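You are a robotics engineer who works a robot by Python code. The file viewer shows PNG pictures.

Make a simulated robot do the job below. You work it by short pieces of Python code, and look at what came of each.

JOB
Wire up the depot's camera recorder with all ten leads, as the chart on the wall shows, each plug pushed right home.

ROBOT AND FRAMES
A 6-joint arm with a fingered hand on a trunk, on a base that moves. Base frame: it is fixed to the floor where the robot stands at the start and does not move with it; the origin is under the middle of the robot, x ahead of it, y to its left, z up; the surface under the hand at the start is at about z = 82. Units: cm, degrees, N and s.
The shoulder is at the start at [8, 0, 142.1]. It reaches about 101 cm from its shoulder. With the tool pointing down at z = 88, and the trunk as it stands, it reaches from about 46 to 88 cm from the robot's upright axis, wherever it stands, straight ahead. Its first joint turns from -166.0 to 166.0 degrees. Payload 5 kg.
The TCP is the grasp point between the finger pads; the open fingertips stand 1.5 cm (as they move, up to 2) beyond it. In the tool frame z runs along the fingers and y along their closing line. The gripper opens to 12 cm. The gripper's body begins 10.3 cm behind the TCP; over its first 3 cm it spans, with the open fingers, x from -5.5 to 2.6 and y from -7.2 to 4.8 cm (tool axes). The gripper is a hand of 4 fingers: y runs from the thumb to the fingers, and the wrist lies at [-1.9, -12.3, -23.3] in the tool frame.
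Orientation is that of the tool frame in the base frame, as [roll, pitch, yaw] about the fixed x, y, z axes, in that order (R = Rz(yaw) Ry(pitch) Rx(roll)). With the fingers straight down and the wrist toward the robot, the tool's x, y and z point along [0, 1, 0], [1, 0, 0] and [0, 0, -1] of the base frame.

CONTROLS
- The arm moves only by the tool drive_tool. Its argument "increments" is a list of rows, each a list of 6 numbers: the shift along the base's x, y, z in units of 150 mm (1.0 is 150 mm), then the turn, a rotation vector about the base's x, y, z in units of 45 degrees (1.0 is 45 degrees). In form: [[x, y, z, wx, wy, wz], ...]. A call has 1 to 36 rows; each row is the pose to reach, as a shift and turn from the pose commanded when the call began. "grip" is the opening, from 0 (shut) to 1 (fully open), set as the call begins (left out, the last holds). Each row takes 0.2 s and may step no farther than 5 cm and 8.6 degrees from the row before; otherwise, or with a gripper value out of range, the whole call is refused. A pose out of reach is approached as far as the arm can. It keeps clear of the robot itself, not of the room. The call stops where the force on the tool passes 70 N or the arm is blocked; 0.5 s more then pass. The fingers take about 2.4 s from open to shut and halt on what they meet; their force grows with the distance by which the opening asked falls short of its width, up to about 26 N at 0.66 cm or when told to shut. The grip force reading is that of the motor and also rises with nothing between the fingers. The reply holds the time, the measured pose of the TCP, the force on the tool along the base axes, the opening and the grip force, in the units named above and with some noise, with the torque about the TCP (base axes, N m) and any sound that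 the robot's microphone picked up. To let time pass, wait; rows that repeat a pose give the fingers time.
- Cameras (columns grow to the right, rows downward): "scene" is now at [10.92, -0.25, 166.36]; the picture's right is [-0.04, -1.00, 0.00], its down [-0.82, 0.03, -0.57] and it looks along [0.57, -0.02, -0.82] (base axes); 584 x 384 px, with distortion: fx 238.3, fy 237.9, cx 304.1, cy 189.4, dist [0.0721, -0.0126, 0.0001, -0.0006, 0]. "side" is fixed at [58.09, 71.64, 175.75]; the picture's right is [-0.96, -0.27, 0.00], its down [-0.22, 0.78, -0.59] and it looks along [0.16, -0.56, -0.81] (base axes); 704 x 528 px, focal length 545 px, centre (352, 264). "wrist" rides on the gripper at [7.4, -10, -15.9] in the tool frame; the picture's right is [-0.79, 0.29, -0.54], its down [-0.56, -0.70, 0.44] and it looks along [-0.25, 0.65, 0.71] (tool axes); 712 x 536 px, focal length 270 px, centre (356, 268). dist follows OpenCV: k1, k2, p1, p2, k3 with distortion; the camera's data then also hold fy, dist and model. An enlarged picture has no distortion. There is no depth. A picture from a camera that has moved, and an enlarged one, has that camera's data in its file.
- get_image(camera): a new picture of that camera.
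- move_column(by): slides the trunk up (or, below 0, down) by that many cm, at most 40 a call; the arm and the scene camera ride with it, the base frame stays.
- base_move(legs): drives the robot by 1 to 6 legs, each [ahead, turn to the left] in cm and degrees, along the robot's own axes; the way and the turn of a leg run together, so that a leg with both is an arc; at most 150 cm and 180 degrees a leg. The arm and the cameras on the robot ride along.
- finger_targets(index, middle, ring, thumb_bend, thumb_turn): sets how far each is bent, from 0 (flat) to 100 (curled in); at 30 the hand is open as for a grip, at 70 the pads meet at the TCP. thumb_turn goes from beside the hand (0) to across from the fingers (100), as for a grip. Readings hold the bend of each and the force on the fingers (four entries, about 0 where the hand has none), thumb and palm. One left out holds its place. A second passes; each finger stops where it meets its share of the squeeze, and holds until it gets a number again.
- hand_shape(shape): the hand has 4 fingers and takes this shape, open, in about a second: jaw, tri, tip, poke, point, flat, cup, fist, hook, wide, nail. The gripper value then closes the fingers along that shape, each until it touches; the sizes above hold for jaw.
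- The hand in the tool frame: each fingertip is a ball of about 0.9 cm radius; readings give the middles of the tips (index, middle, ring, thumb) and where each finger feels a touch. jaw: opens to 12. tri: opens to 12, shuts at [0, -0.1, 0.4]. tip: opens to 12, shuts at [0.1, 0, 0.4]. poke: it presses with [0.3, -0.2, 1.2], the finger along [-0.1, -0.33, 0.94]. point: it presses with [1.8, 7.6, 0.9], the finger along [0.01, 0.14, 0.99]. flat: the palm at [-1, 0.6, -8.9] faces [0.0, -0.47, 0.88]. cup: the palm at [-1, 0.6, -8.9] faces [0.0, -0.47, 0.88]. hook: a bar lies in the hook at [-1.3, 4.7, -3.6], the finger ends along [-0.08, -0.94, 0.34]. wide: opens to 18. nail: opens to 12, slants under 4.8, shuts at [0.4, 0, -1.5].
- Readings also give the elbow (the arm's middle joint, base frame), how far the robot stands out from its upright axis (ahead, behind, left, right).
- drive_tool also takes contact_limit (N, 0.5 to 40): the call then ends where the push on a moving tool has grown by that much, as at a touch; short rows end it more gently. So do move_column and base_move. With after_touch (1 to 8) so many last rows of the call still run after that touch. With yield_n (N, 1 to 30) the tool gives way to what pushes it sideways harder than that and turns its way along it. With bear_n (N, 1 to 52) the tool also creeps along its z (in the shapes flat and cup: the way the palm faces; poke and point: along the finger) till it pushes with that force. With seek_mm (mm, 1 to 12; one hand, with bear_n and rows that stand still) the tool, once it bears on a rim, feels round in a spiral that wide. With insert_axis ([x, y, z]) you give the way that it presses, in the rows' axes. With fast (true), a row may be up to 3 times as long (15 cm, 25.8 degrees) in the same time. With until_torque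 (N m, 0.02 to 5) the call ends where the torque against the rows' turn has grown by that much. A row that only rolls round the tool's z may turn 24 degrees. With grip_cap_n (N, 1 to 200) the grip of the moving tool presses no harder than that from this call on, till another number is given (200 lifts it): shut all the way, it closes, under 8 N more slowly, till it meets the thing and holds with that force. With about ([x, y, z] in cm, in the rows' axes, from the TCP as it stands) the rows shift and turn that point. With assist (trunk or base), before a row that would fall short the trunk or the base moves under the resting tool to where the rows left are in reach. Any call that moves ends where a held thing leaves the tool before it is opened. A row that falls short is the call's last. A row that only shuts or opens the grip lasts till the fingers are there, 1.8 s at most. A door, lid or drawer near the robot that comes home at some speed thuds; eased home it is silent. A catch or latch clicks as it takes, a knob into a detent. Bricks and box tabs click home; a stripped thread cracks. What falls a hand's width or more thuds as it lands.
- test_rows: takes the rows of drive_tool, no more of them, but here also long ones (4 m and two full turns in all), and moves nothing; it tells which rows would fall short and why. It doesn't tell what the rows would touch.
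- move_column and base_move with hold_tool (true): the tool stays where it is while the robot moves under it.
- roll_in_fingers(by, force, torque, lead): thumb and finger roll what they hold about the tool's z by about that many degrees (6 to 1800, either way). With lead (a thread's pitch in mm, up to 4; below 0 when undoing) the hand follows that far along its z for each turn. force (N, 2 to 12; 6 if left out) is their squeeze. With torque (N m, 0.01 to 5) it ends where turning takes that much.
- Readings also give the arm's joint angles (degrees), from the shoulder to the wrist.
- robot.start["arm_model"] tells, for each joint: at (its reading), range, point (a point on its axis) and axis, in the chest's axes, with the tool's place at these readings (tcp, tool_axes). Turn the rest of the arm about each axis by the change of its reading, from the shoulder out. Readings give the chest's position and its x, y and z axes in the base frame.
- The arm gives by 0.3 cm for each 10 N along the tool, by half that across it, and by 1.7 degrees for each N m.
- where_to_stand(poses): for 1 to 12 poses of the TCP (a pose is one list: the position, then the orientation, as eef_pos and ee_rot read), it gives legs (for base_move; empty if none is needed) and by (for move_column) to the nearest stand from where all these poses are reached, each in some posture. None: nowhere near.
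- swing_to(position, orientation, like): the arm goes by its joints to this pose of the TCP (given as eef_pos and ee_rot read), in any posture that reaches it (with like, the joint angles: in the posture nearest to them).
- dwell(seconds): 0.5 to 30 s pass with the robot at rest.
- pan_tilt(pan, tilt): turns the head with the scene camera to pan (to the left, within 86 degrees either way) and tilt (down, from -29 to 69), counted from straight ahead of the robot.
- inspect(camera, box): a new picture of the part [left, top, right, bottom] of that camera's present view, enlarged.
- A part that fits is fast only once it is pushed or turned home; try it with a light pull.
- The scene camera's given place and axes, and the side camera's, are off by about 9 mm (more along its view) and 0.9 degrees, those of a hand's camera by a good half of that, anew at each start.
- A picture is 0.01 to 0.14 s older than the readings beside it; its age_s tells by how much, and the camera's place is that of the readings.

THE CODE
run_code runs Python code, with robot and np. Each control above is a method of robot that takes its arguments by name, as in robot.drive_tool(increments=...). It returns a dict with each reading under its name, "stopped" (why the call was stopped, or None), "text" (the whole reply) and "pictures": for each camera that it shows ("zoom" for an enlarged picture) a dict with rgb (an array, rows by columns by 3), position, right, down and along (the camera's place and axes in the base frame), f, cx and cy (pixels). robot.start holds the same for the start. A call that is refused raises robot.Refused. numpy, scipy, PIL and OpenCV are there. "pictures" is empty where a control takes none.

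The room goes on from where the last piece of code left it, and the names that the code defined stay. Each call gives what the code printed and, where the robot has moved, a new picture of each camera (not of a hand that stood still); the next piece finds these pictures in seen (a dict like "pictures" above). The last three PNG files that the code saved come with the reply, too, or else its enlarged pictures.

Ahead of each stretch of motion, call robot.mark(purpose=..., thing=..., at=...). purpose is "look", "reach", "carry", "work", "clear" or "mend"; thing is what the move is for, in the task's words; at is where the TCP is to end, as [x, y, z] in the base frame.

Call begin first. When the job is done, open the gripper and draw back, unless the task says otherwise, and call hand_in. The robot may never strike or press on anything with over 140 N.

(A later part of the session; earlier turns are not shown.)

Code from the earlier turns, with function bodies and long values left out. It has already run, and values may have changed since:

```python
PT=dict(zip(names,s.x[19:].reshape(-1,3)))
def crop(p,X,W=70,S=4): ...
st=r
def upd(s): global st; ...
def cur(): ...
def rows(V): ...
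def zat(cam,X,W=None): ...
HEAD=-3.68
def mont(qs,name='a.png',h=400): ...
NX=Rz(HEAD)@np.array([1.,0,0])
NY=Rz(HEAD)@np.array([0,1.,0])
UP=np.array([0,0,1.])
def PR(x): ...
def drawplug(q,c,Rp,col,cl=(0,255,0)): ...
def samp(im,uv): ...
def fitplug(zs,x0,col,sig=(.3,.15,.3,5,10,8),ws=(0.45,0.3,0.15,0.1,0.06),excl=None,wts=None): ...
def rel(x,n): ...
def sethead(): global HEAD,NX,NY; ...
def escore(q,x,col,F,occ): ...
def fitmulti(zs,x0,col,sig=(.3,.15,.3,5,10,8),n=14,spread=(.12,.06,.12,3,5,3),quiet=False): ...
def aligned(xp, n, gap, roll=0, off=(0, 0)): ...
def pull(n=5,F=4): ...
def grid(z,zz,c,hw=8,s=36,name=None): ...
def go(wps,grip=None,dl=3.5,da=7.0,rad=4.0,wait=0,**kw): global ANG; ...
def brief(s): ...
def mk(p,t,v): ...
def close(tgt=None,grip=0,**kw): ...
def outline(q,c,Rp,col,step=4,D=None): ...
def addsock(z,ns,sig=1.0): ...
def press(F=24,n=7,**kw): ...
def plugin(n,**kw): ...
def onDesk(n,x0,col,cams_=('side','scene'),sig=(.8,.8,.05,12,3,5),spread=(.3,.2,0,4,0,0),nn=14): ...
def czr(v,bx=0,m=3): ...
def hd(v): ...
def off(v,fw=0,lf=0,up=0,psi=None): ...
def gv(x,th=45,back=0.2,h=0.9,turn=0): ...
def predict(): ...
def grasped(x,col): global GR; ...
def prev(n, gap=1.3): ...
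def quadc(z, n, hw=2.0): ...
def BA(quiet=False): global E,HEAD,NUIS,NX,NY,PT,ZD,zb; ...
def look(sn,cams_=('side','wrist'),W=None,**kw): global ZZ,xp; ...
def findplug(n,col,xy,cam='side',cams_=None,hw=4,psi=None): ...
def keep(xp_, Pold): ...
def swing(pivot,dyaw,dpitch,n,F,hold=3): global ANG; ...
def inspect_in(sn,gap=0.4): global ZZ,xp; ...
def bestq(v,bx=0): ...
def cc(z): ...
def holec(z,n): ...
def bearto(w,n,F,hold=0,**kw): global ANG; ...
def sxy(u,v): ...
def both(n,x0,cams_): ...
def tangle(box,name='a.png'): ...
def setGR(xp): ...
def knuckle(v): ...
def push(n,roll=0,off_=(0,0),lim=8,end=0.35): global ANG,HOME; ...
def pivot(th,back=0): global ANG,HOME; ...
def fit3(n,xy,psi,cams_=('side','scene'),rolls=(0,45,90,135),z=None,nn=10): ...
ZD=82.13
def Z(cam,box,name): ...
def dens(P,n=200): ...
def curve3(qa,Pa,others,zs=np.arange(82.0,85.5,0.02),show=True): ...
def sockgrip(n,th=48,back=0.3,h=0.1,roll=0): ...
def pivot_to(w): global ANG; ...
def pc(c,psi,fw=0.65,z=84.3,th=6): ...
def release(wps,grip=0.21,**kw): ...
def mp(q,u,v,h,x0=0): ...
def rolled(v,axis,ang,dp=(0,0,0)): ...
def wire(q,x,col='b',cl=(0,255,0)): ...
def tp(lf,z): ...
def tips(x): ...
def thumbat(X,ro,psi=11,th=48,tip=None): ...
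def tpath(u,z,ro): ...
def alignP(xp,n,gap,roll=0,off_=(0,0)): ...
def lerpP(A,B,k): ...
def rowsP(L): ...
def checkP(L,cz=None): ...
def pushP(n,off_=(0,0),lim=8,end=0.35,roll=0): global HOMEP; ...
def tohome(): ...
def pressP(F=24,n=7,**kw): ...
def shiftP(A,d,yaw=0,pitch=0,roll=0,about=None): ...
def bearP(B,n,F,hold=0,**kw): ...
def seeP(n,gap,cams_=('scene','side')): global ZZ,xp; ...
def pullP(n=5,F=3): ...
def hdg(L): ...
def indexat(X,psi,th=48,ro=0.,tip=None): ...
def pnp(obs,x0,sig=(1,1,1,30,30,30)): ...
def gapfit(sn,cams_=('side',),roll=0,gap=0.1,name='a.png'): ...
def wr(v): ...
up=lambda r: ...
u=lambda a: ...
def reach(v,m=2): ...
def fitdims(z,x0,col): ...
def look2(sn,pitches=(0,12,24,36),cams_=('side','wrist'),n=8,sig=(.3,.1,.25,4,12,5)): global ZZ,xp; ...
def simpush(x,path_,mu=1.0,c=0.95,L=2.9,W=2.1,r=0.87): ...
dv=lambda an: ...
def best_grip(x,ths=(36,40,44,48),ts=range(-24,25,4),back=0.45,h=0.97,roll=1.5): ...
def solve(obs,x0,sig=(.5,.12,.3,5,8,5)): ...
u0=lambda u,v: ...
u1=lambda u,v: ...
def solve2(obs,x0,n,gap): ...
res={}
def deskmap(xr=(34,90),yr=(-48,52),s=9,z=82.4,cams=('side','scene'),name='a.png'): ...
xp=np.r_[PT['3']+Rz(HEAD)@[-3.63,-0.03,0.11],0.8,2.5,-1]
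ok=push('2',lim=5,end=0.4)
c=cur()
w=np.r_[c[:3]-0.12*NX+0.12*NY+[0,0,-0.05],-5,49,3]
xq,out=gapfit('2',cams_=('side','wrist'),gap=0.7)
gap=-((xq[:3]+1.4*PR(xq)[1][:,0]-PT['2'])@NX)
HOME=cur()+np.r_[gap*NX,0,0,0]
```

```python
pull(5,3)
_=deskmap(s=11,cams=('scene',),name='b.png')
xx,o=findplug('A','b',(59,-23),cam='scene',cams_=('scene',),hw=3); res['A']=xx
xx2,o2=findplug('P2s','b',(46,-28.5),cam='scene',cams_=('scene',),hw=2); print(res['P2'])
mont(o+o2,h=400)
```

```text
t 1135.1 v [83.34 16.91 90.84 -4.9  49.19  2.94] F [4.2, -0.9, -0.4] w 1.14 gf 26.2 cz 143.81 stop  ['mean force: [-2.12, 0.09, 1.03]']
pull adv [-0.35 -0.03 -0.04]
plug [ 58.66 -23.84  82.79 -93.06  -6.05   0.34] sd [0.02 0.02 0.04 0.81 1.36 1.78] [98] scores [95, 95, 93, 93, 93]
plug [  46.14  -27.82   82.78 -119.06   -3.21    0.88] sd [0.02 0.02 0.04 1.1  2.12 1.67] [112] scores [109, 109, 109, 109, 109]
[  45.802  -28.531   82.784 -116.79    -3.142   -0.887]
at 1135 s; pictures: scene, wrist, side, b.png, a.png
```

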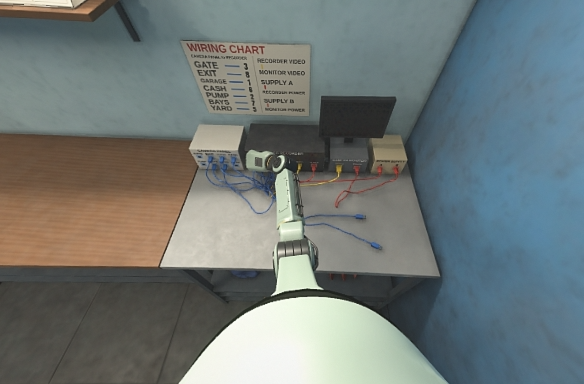

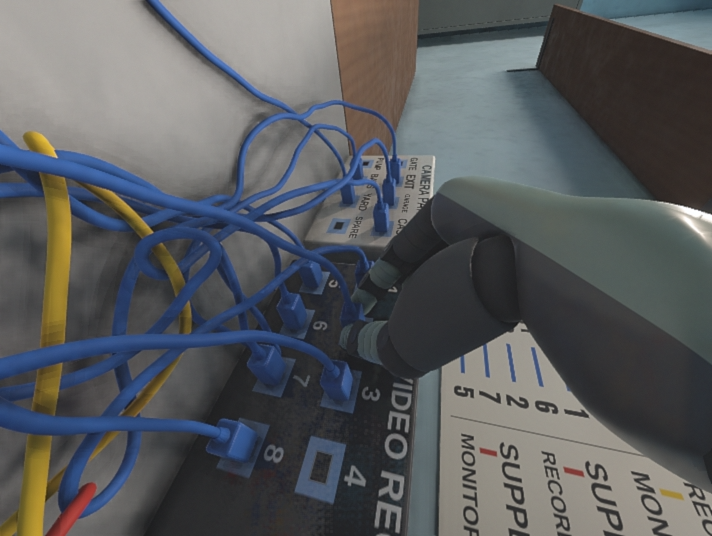

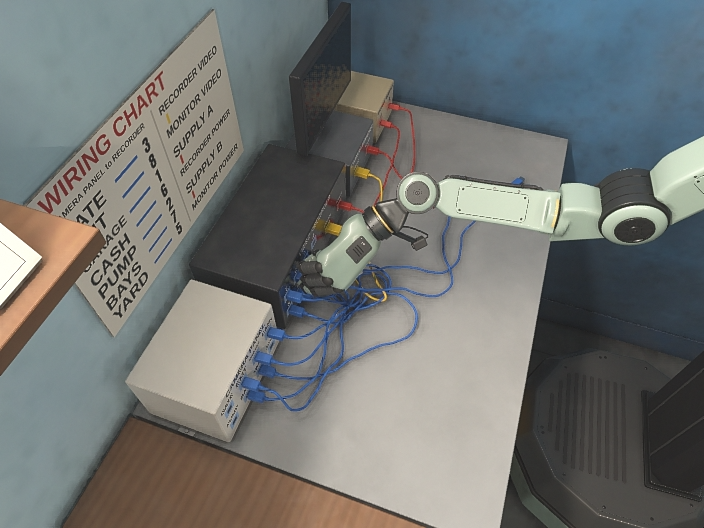

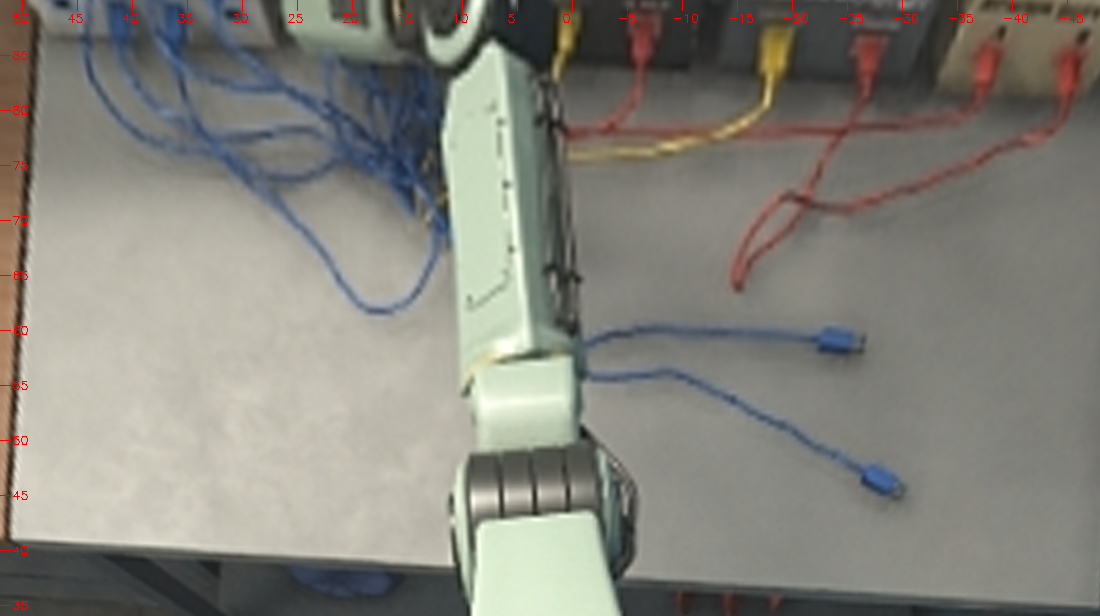

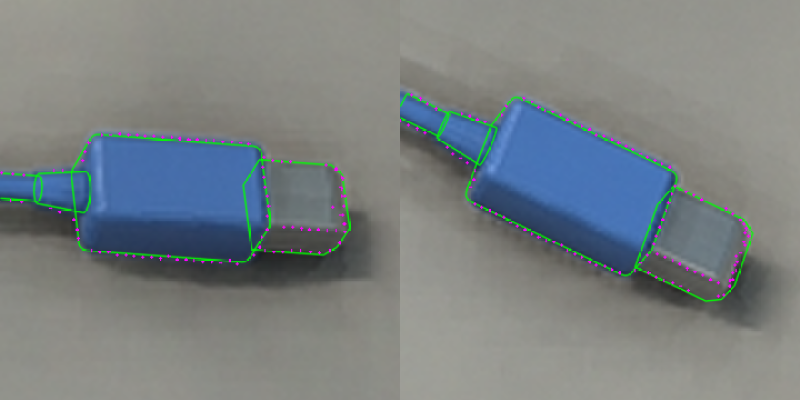

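```python
xA=np.r_[58.3,-24.5,82.79,-91.5,-3,0]
g=gv(xA,48,0.45,0.97); g[5]=2; hv=off(g,0.1,0,3.0+14)
release([np.r_[75,14,99,-10,48,2],np.r_[63,-10,101,-60,48,2],hv],grip=0.18)
mk('reach','PUMP lead plug',g)
upd(robot.move_column(by=-14)); brief(st)
xw,out=fitmulti([zat('wrist',xA[:3])],xA,'b',sig=(.6,.6,.03,4,2,4),n=12,spread=(.3,.2,0,2,1,1)); tips(xw); mont(out,'b.png',h=450)
cam=wr(cur())[1]; xs=cam+(xw[:3]-cam)*(82.79-cam[2])/(xw[2]-cam[2]); print(xs)
_=deskmap(s=11,cams=('side',))
```

```text
rows 21 margin 26.6 elbow z 103 max dq 10.0 end [ 11.   5. 115. -31. -69. -28.]
t 1141.0 v [ 58.14 -24.1   99.94 -91.37  47.55   2.23] F [0.5, 1.1, -0.3] w 2.23 gf 0.1 cz 143.81 stop  []
t 1143.2 v [ 58.23 -24.07  86.01 -91.33  47.74   2.15] F [-0.5, 0.9, -0.6] w 2.23 gf 0.0 cz 129.75 stop  []
plug [ 58.51 -23.41  82.92 -93.19  -1.94   0.49] sd [0.07 0.1  0.05 0.67 0.43 0.89] [129] scores [108, 108, 108, 108, 108]
index [0.69 1.72 3.07] thumb [ 0.73 -2.38  3.22] [0.0, 0.0, 0.0, 0.0, 0.1, 0.1]
[ 58.663 -23.67   82.79 ]
at 1143 s; pictures: scene, wrist, side, b.png, a.png
```

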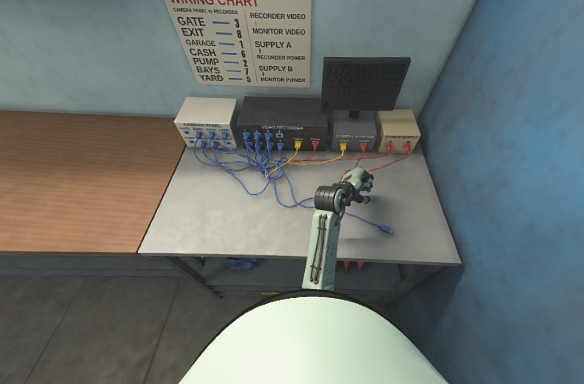

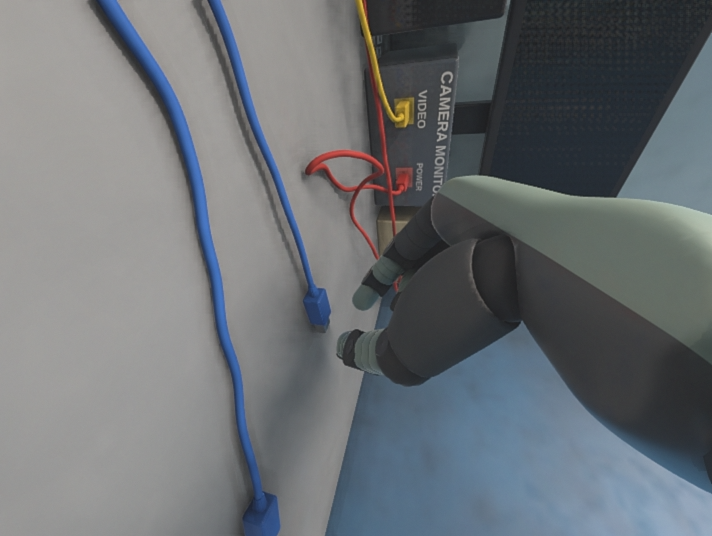

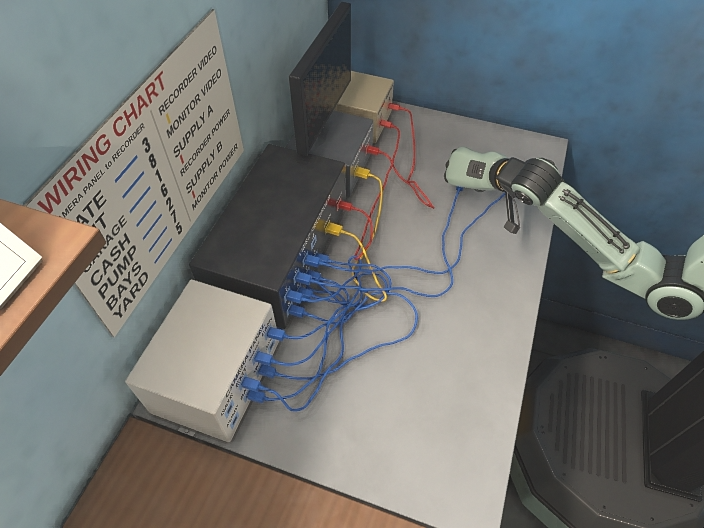

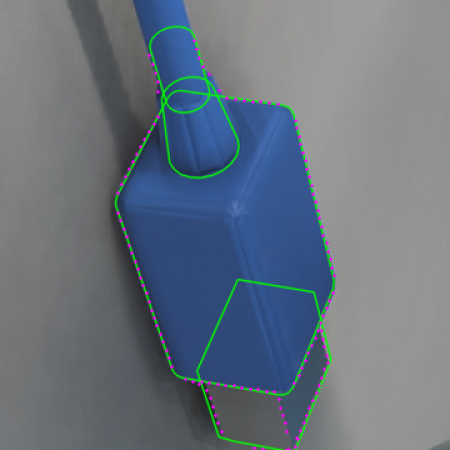

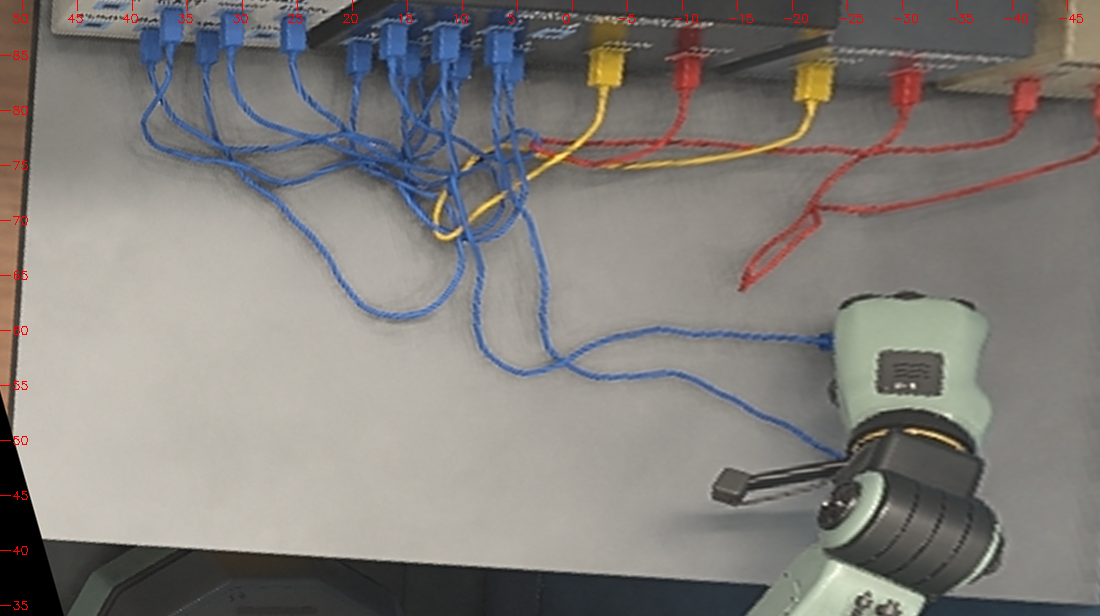

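```python
xg=np.r_[58.62,-23.72,82.79,-93,-2,0]
g=gv(xg,48,0.5,0.97); g[5]=2
go([g],contact_limit=2.8,dl=2); tips(xg)
if cur()[2]<ZD+1.15:
    close(grip_cap_n=16); tips(xg)
    xx,out=fitmulti([zat('wrist',xg[:3]),zat('scene',xg[:3])][:1],xg,'b',sig=(.3,.2,.1,5,6,6),n=10); tips(xx); mont(out,h=450)
```

```text
rows 4 margin 32.4 elbow z 89 max dq 2.0 end [  9.   4. 111. -35. -66. -23.]
t 1144.7 v [ 58.46 -23.26  83.23 -92.88  48.22   1.53] F [-0.4, -0.3, 0.4] w 2.23 gf 0.1 cz 129.75 stop  []
index [-0.37  1.78  0.4 ] thumb [-0.46 -2.31  0.59] [0.0, 0.0, 0.1, 0.0, 0.0, 0.0]
t 1146.0 v [ 58.63 -23.32  83.29 -92.81  48.12   1.6 ] F [0.2, 0.3, 0.0] w 1.27 gf 15.8 cz 129.75 stop  ['mean force: [0.15, 0.17, 0.41]']
[13.3, 0.0, 0.0, 0.0, 13.2, 0.1] [0.26, 1.24, 0.51] [-0.07, -1.67, 0.26]
index [-0.49  1.23  0.35] thumb [-0.44 -1.69  0.68] [13.3, 0.0, 0.0, 0.0, 13.2, 0.1]
plug [ 58.37 -23.6   82.85 -90.76  -1.29   1.7 ] sd [0.16 0.21 0.08 4.57 2.24 2.16] [41] scores [39, 39, 37, 37, 37]
index [-0.33  1.5   0.29] thumb [-0.4  -1.42  0.62] [13.3, 0.0, 0.0, 0.0, 13.2, 0.1]
at 1146 s; pictures: scene, wrist, side, a.png
```

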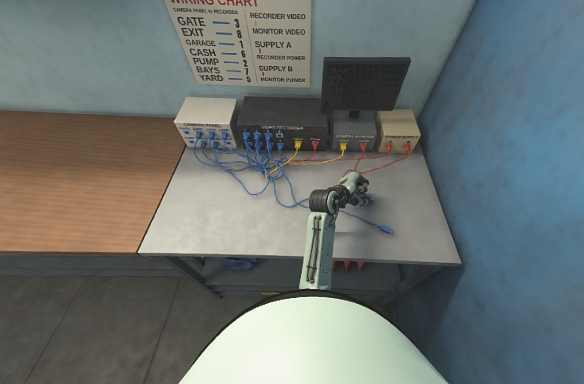

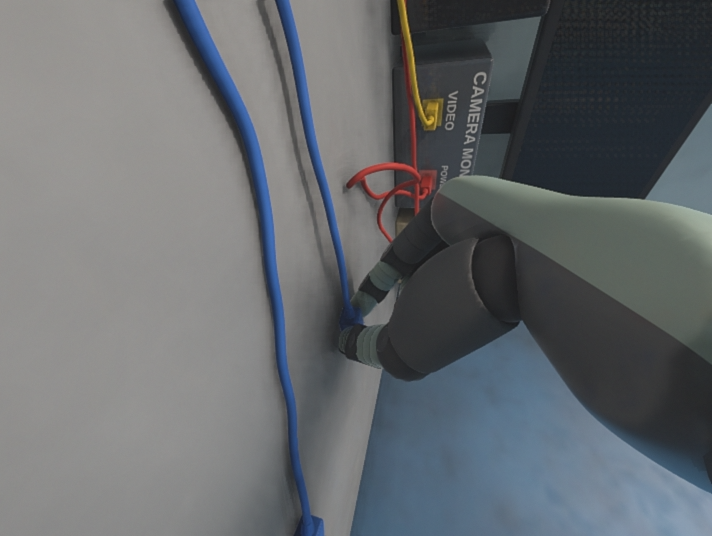

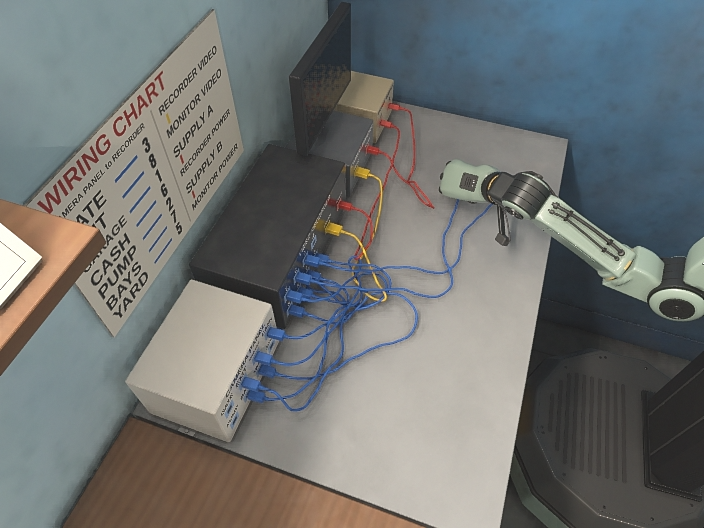

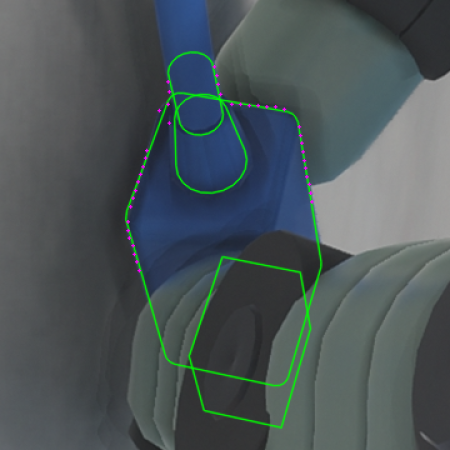

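```python
c=cur(); w=off(c,-0.05,-0.12,-0.32); w[5]=3.5
mk('mend','PUMP lead plug',w)
upd(robot.drive_tool(increments=rows([c,c,w,w]),grip=0.16)); brief(st); tips(xx)
close(grip_cap_n=16)
xx,out=fitmulti([zat('wrist',xg[:3])],xx,'b',sig=(.3,.2,.1,5,6,6),n=10); tips(xx); mont(out,h=450)
```

```text
t 1148.1 v [ 58.46 -23.03  83.02 -92.91  48.11   3.41] F [0.8, 0.4, 3.1] w 1.89 gf 0.1 cz 129.75 stop  []
index [-0.6   1.87  0.16] thumb [-0.54 -1.84  0.36] [0.0, 0.0, 0.1, 0.0, 3.0, 0.0]
t 1149.4 v [ 58.48 -23.06  83.01 -92.76  48.12   3.54] F [0.2, -0.4, 1.9] w 0.97 gf 16.3 cz 129.75 stop  ['mean force: [0.04, 0.38, 2.98]']
[17.6, 0.0, 0.0, 0.0, 14.9, 0.0] [0.14, 1.35, 0.48] [-0.31, -1.44, 0.35]
plug [ 58.35 -23.38  82.87 -89.73  -1.58   0.72] sd [0.13 0.19 0.06 3.87 1.68 1.66] [42] scores [41, 41, 41, 40, 40]
index [-0.27  1.48  0.15] thumb [-0.22 -1.33  0.4 ] [17.6, 0.0, 0.0, 0.0, 14.9, 0.0]
at 1149 s; pictures: scene, wrist, side, a.png
```

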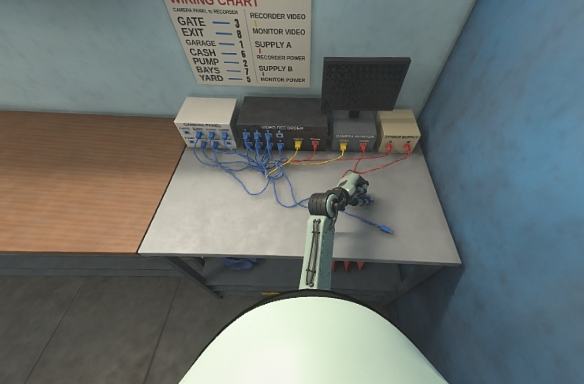

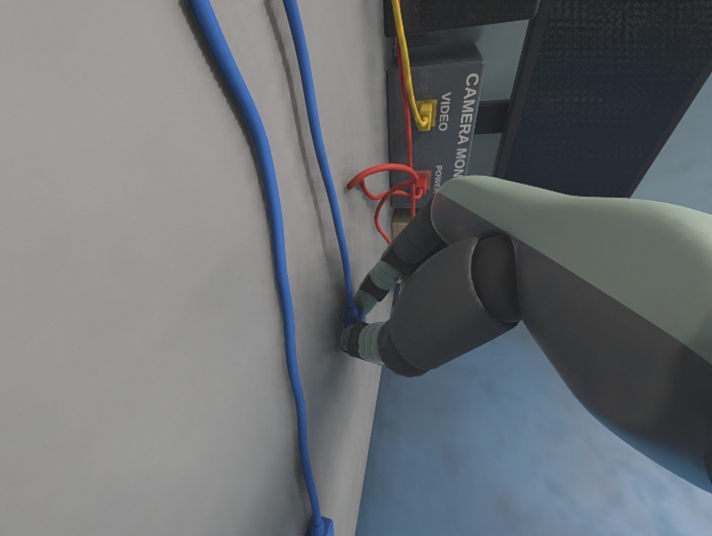

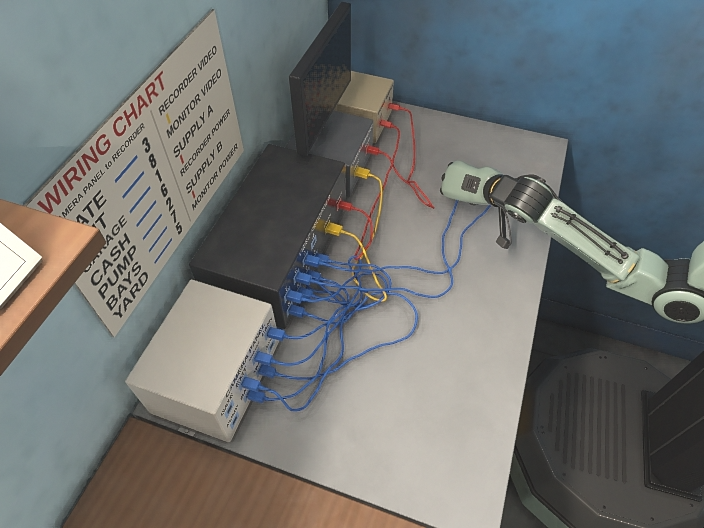

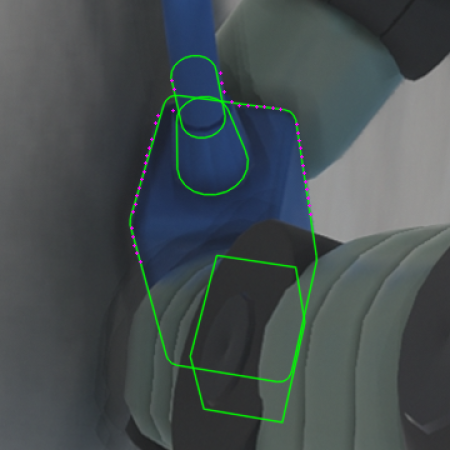

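```python
xg2=np.r_[58.45,-23.58,82.8,-92,-1.5,0]; setGR(xg2)
tg=prev('PUMP',1.0); print(tg,czr(tg))
c=cur()
W=[c+[0,1,5,3,0,0],np.r_[54,-8,101,-70,48,3],np.r_[54,20,101,-35,48,3],np.r_[66,43,96,-8,48,3],np.r_[76,46,89.5,-4,48,3]]
mk('carry','PUMP lead plug',tg)
go(W,rad=8,contact_limit=5)
print(st['finger forces'],st['fingertips'][0],st['fingertips'][3])
upd(robot.dwell(seconds=0.5)); look2('PUMP',pitches=(0,12))
```

```text
in hand [ 0.45  0.04 -0.33] theta_eff 49.7
[82.4   44.869 85.79  -7.565 49.565  8.698] (120, 138)
rows 28 margin 1.1 elbow z 89 max dq 8.0 end [-34.  37.  71.  10. -49. -70.]
t 1185.5 v [75.87 45.73 89.26 -4.5  47.69  3.1 ] F [0.0, 0.6, -0.6] w 1.07 gf 7.8 cz 129.75 stop  []
[7.5, 0.0, 0.1, 0.0, 7.4, 0.0] [0.14, 1.35, 0.48] [-0.13, -1.55, 0.31]
0 [76.25 45.69 89.2  -1.39  3.32 -1.16] 106.0
12 [76.24 45.69 89.2  -1.38  3.33 -1.27] 105.0
PUMP tip rel [-7.72  0.61  3.77] body front rel [-9.1   0.55  3.69] ang [ 2.3  3.3 -1.2]
index [-0.35  1.4   0.05] thumb [-0.45 -1.51  0.21] [7.5, 0.1, 0.0, 0.1, 7.6, 0.0]
at 1186 s; pictures: scene, wrist, side, a.png
```

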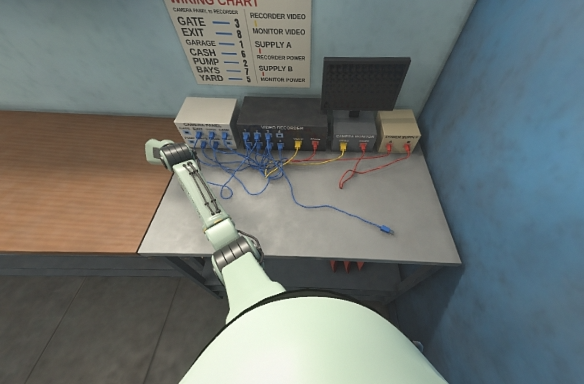

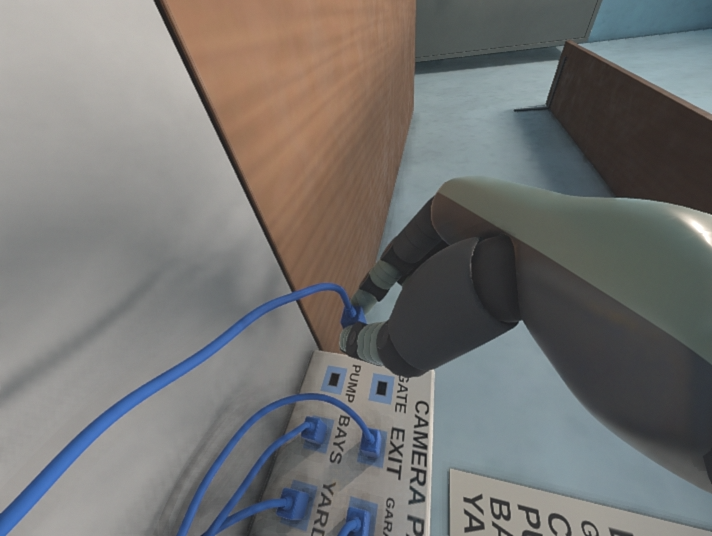

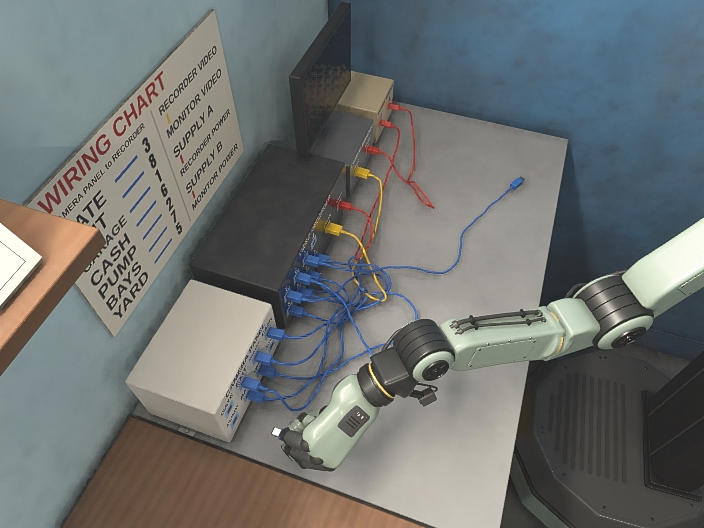

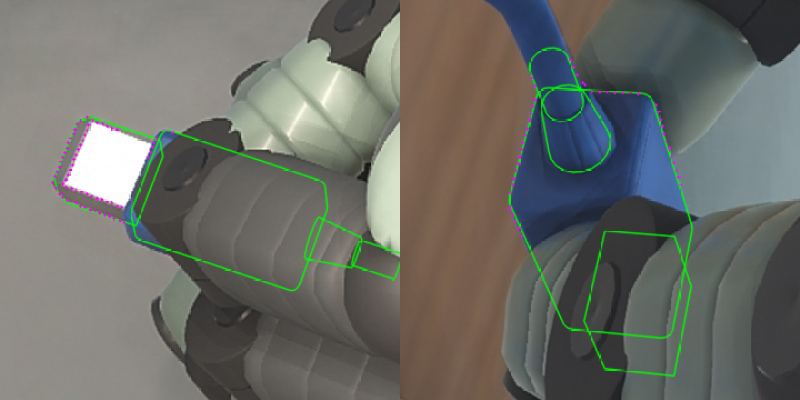

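```python
setGR(xp)
tg=aligned(xp,'PUMP',1.38+1.0); print(tg,'knuckle',knuckle(aligned(xp,'PUMP',0))+((PT['PUMP']-PT['5'])@NX))
go([off(tg,-2,1.0,0.5,psi=HEAD),tg],contact_limit=4,dl=2.5)
upd(robot.dwell(seconds=0.5)); look2('PUMP',pitches=(0,8)); print('knuckle',knuckle(aligned(xp,'PUMP',0)))
```

```text
in hand [ 0.39  0.06 -0.15] theta_eff 44.5
[82.525 44.835 85.662 -6.946 44.306  4.075] knuckle 0.7504357494031272
rows 6 margin 44.2 elbow z 100 max dq 7.0 end [-30.  47.  46.  17. -37. -75.]
t 1189.8 v [82.66 45.04 85.7  -6.86 44.33  3.94] F [0.1, -0.3, -0.7] w 0.89 gf 6.8 cz 129.75 stop  []
0 [82.94 44.98 85.6  -2.14  1.35  0.24] 89.0
8 [82.93 44.97 85.61 -2.18  1.55 -0.37] 86.0
PUMP tip rel [-0.99  0.29  0.08] body front rel [-2.37  0.26  0.05] ang [1.5 1.4 0.2]
index [-0.19  1.4   0.14] thumb [-0.27 -1.57  0.23] [7.2, 0.1, 0.1, 0.0, 7.3, 0.0]
knuckle 0.4766418678946615
at 1190 s; pictures: scene, wrist, side, a.png
```

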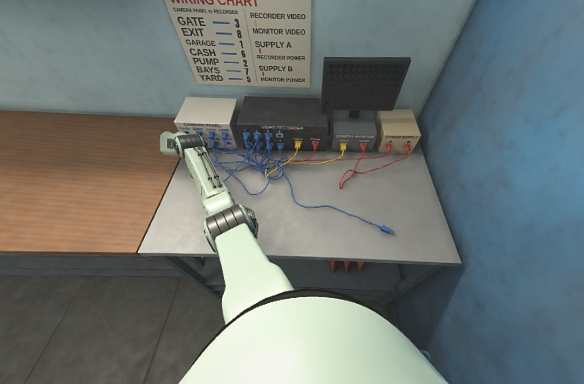

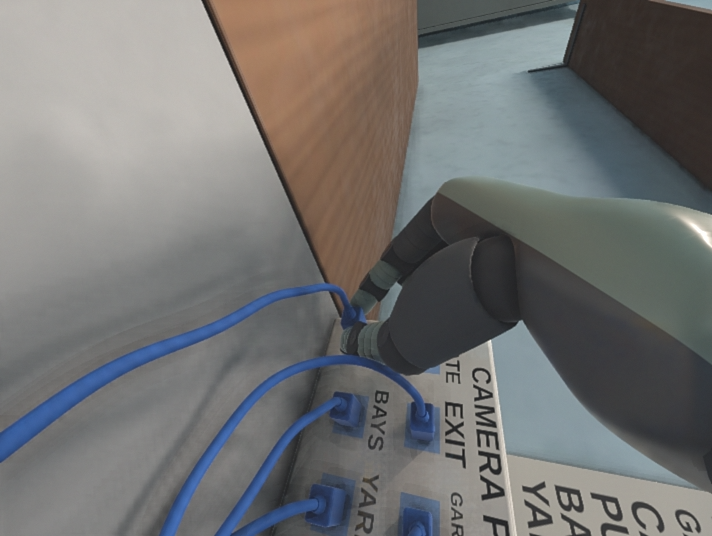

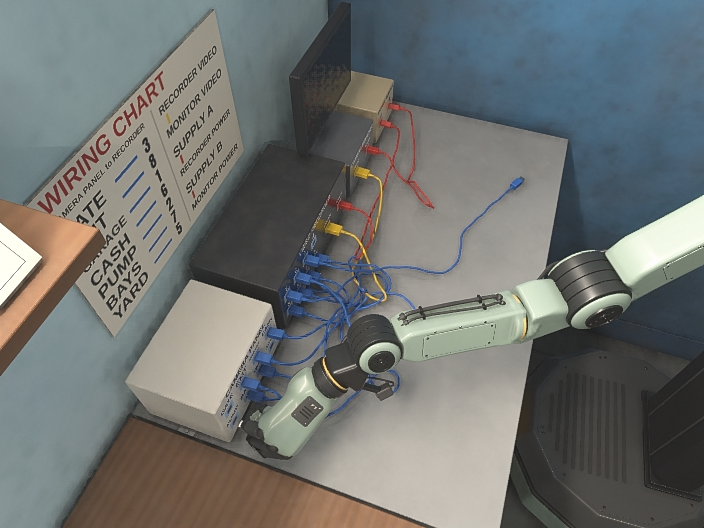

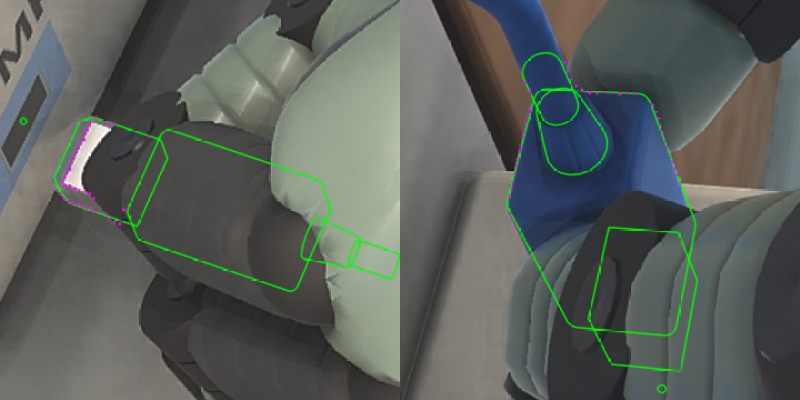

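```python
ok=push('PUMP',lim=6,end=0.4); print(ok, st['finger forces'],st['fingertips'][0],st['fingertips'][3])
xq,out=gapfit('PUMP',cams_=('wrist',),gap=0.65); tips(xq); 
z=zat('side',PT['PUMP']-1.5*NX,W=70); k=crop(cc(z),PT['PUMP']-1*NX,150,1.5); drawplug(k,*PR(xq),'b'); mont(out+[k],h=400)
```

```text
rows 7 margin 33.0 elbow z 106 max dq 2.0 end [-29.  53.  35.  18. -33. -76.]
t 1192.5 v [84.4  44.61 85.77 -8.31 43.13  3.95] F [-1.0, 0.6, -0.3] w 0.85 gf 15.9 cz 129.75 stop stopped in row 7: the force on the tool changed by as much as was asked; the commanded pose now lies on the ro []
to home [-0.62 -0.11  0.06] knuckle room 0.48
True [16.8, 0.0, 0.1, 0.0, 16.4, 0.0] [0.28, 1.38, 0.51] [0.03, -1.5, 0.41]
plug [84.54 44.62 85.56 -2.17  0.24  0.64] sd [0.13 0.07 0.05 2.6  1.73 1.62] [47] scores [46, 46, 46, 46, 46]
PUMP tip rel [ 0.63  0.03 -0.01] body front rel [-0.75 -0.01 -0.02] ang [1.5 0.2 0.6]
index [-0.11  1.38  0.12] thumb [-0.3  -1.51  0.16] [16.8, 0.0, 0.1, 0.0, 16.4, 0.0]
at 1193 s; pictures: scene, wrist, side, a.png
```

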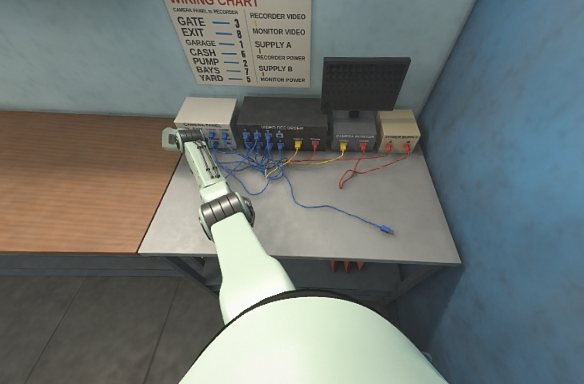

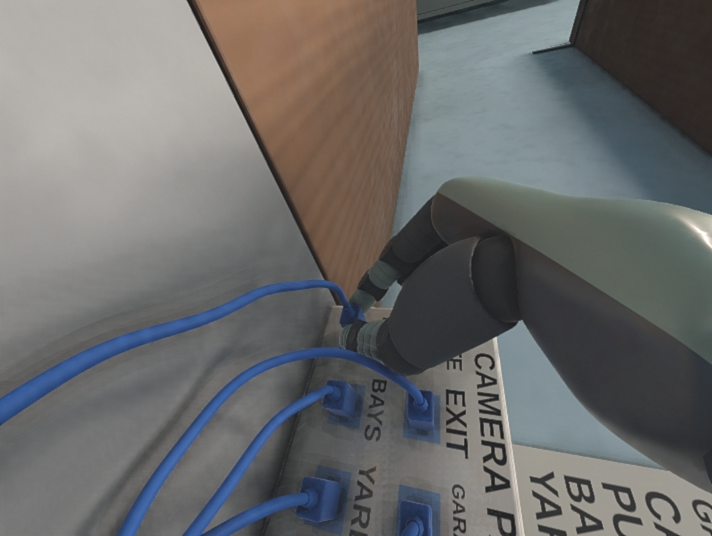

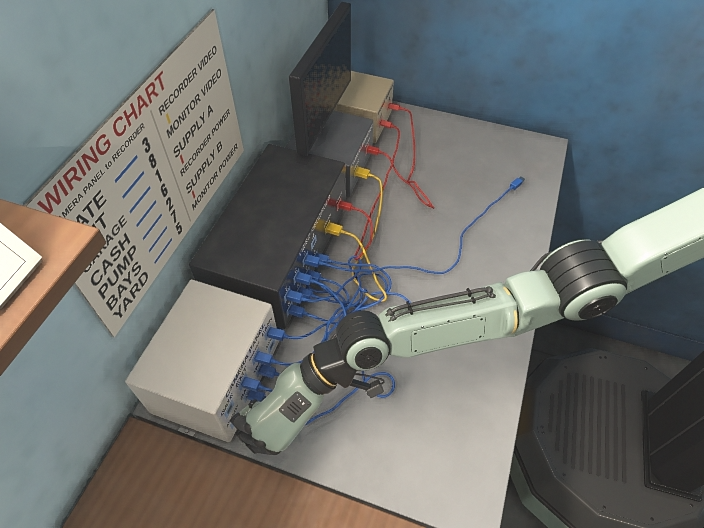

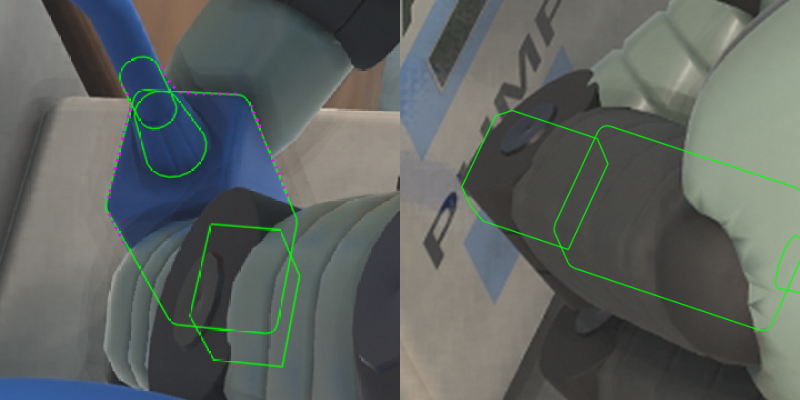

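```python
snap=press(24,8,grip=0,grip_cap_n=200); print(snap,st['fingertips'][0],st['fingertips'][3]); print([l for l in st['text'].split('\n') if 'touch' in l])
```

```text
t 1194.3 v [84.98 44.75 85.63 -8.36 42.59  3.32] F [-24.0, -1.3, 4.8] w 0.86 gf 26.4 cz 129.86 stop  ['mean force: [-17.03, -0.9, 3.49]', 'heard: snap']
to home [-0.04  0.07 -0.08] [28.2, 0.0, 0.0, 0.1, 32.0, 0.0]
True [0.21, 1.21, 0.35] [-0.09, -1.56, 0.41]
['touch: [[0.18, 0.69, 0.37], -, -, [-0.18, -0.91, 0.33]]']
at 1194 s; pictures: scene, wrist, side
```

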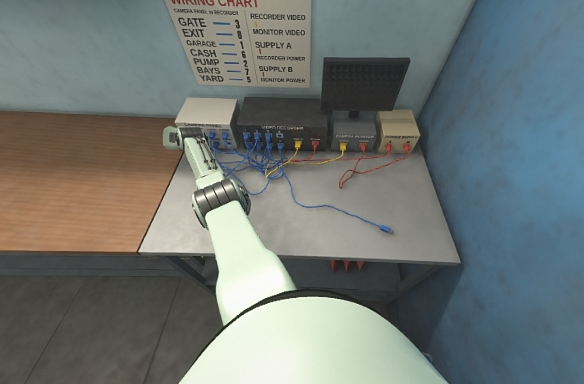

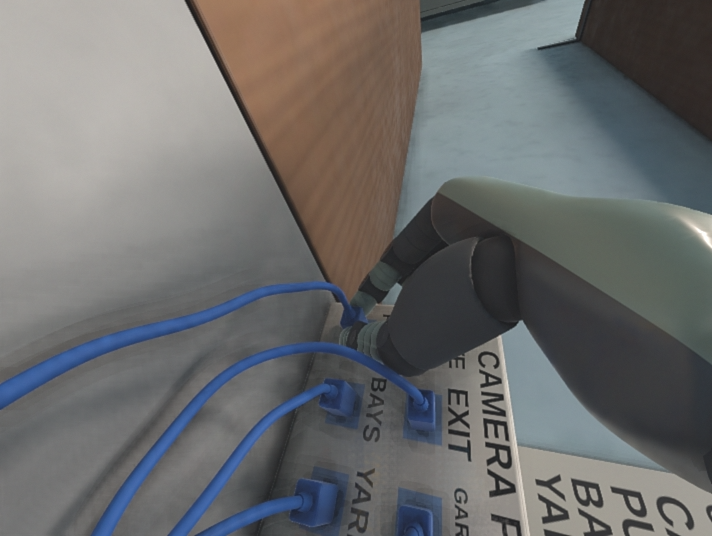

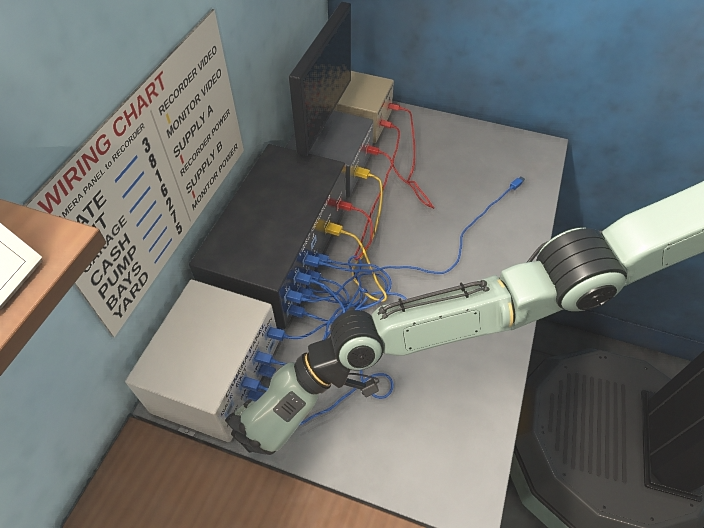

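```python
xq,out=gapfit('PUMP',cams_=('wrist',),gap=0.1); tips(xq)
xq2,out2=gapfit('BAYS',cams_=('wrist',),gap=0.1)
mont(out+out2,h=400)
```

```text
plug [85.09 44.62 85.68 -2.3   0.38  2.7 ] sd [0.1  0.04 0.03 2.45 1.77 1.69] [43] scores [42, 42, 42, 42, 42]
PUMP tip rel [1.18 0.06 0.11] body front rel [-0.2   0.03  0.1 ] ang [1.4 0.4 2.7]
index [-0.15  1.35  0.  ] thumb [-0.19 -1.44  0.  ] [28.2, 0.0, 0.0, 0.1, 32.0, 0.0]
plug [84.82 39.55 85.67 -1.27  0.94 -0.83] sd [0.23 0.04 0.08 0.74 0.84 1.07] [73] scores [54, 54, 54, 54, 54]
BAYS tip rel [1.23 0.03 0.12] body front rel [-0.15 -0.02  0.1 ] ang [ 2.4  0.9 -0.8]
at 1194 s; pictures: a.png
```

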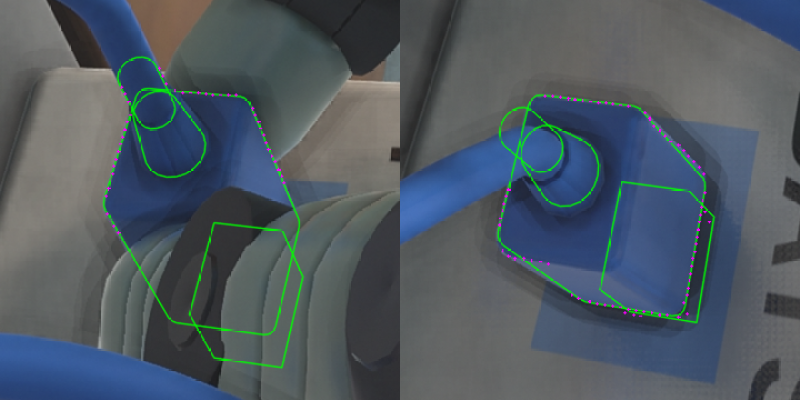

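```python
pull(5,3)
xP,o=findplug('P2','b',(46,-28),cam='side',cams_=('side',),hw=2)
g=gv(xP,48,0.5,0.9); g[5]=3; hv=off(g,0.1,0,3.0)
c=cur(); mk('clear','plugged lead',hv)
W=[c+np.r_[-1.6*NX+0.5*NY+1.8*UP,0,0,0],np.r_[76,45.5,96,-8,46,3],np.r_[60,22,99,-45,48,3],np.r_[50,-18,94,-100,48,3],hv]
go(W,grip=0.18,wait=3,rad=3)
mk('reach','GATE lead plug',g)
xw,out=fitmulti([zat('wrist',xP[:3])],xP,'b',sig=(.4,.4,.03,4,2,4),n=10); tips(xw)
cam=wr(cur())[1]; xs=cam+(xw[:3]-cam)*(82.79-cam[2])/(xw[2]-cam[2]); print(xs)
xq,out2=gapfit('PUMP'); mont(out+out2,h=400)
_=deskmap(s=11,cams=('side',),name='b.png')
```

```text
t 1195.6 v [84.71 44.6  85.53 -8.59 43.11  3.65] F [5.9, -0.5, -1.3] w 0.78 gf 26.1 cz 129.86 stop  ['mean force: [-0.45, 1.78, 0.27]']
pull adv [-0.27 -0.18 -0.1 ]
plug [  46.17  -27.85   82.78 -119.4    -3.06   -2.27] sd [0.01 0.05 0.04 0.3  0.51 0.98] [146] scores [138, 138, 138, 138, 138]
rows 33 margin 11.4 elbow z 89 max dq 11.0 end [ 11.   0. 120. -50. -84.  -9.]
t 1204.1 v [  45.94  -27.34   86.02 -119.05   47.8     3.23] F [0.6, 0.0, 0.4] w 2.45 gf 0.1 cz 129.96 stop  []
plug [  46.36  -27.13   83.1  -117.33   -1.83   -0.02] sd [0.01 0.14 0.05 0.76 0.45 1.09] [106] scores [45, 45, 45, 45, 45]
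index [0.47 1.74 3.  ] thumb [ 0.26 -2.39  2.97] [0.0, 0.0, 0.1, 0.0, 0.1, 0.0]
[ 46.403 -27.908  82.79 ]
plug [85.21 44.55 85.59 -3.22 -3.59  3.77] sd [0.02 0.02 0.05 0.39 1.01 0.94] [144] scores [132, 132, 132, 132, 132]
PUMP tip rel [ 1.29 -0.05 -0.17] body front rel [-0.08 -0.06 -0.08] ang [ 0.4 -3.6  3.8]
at 1204 s; pictures: scene, wrist, side, a.png, b.png
```

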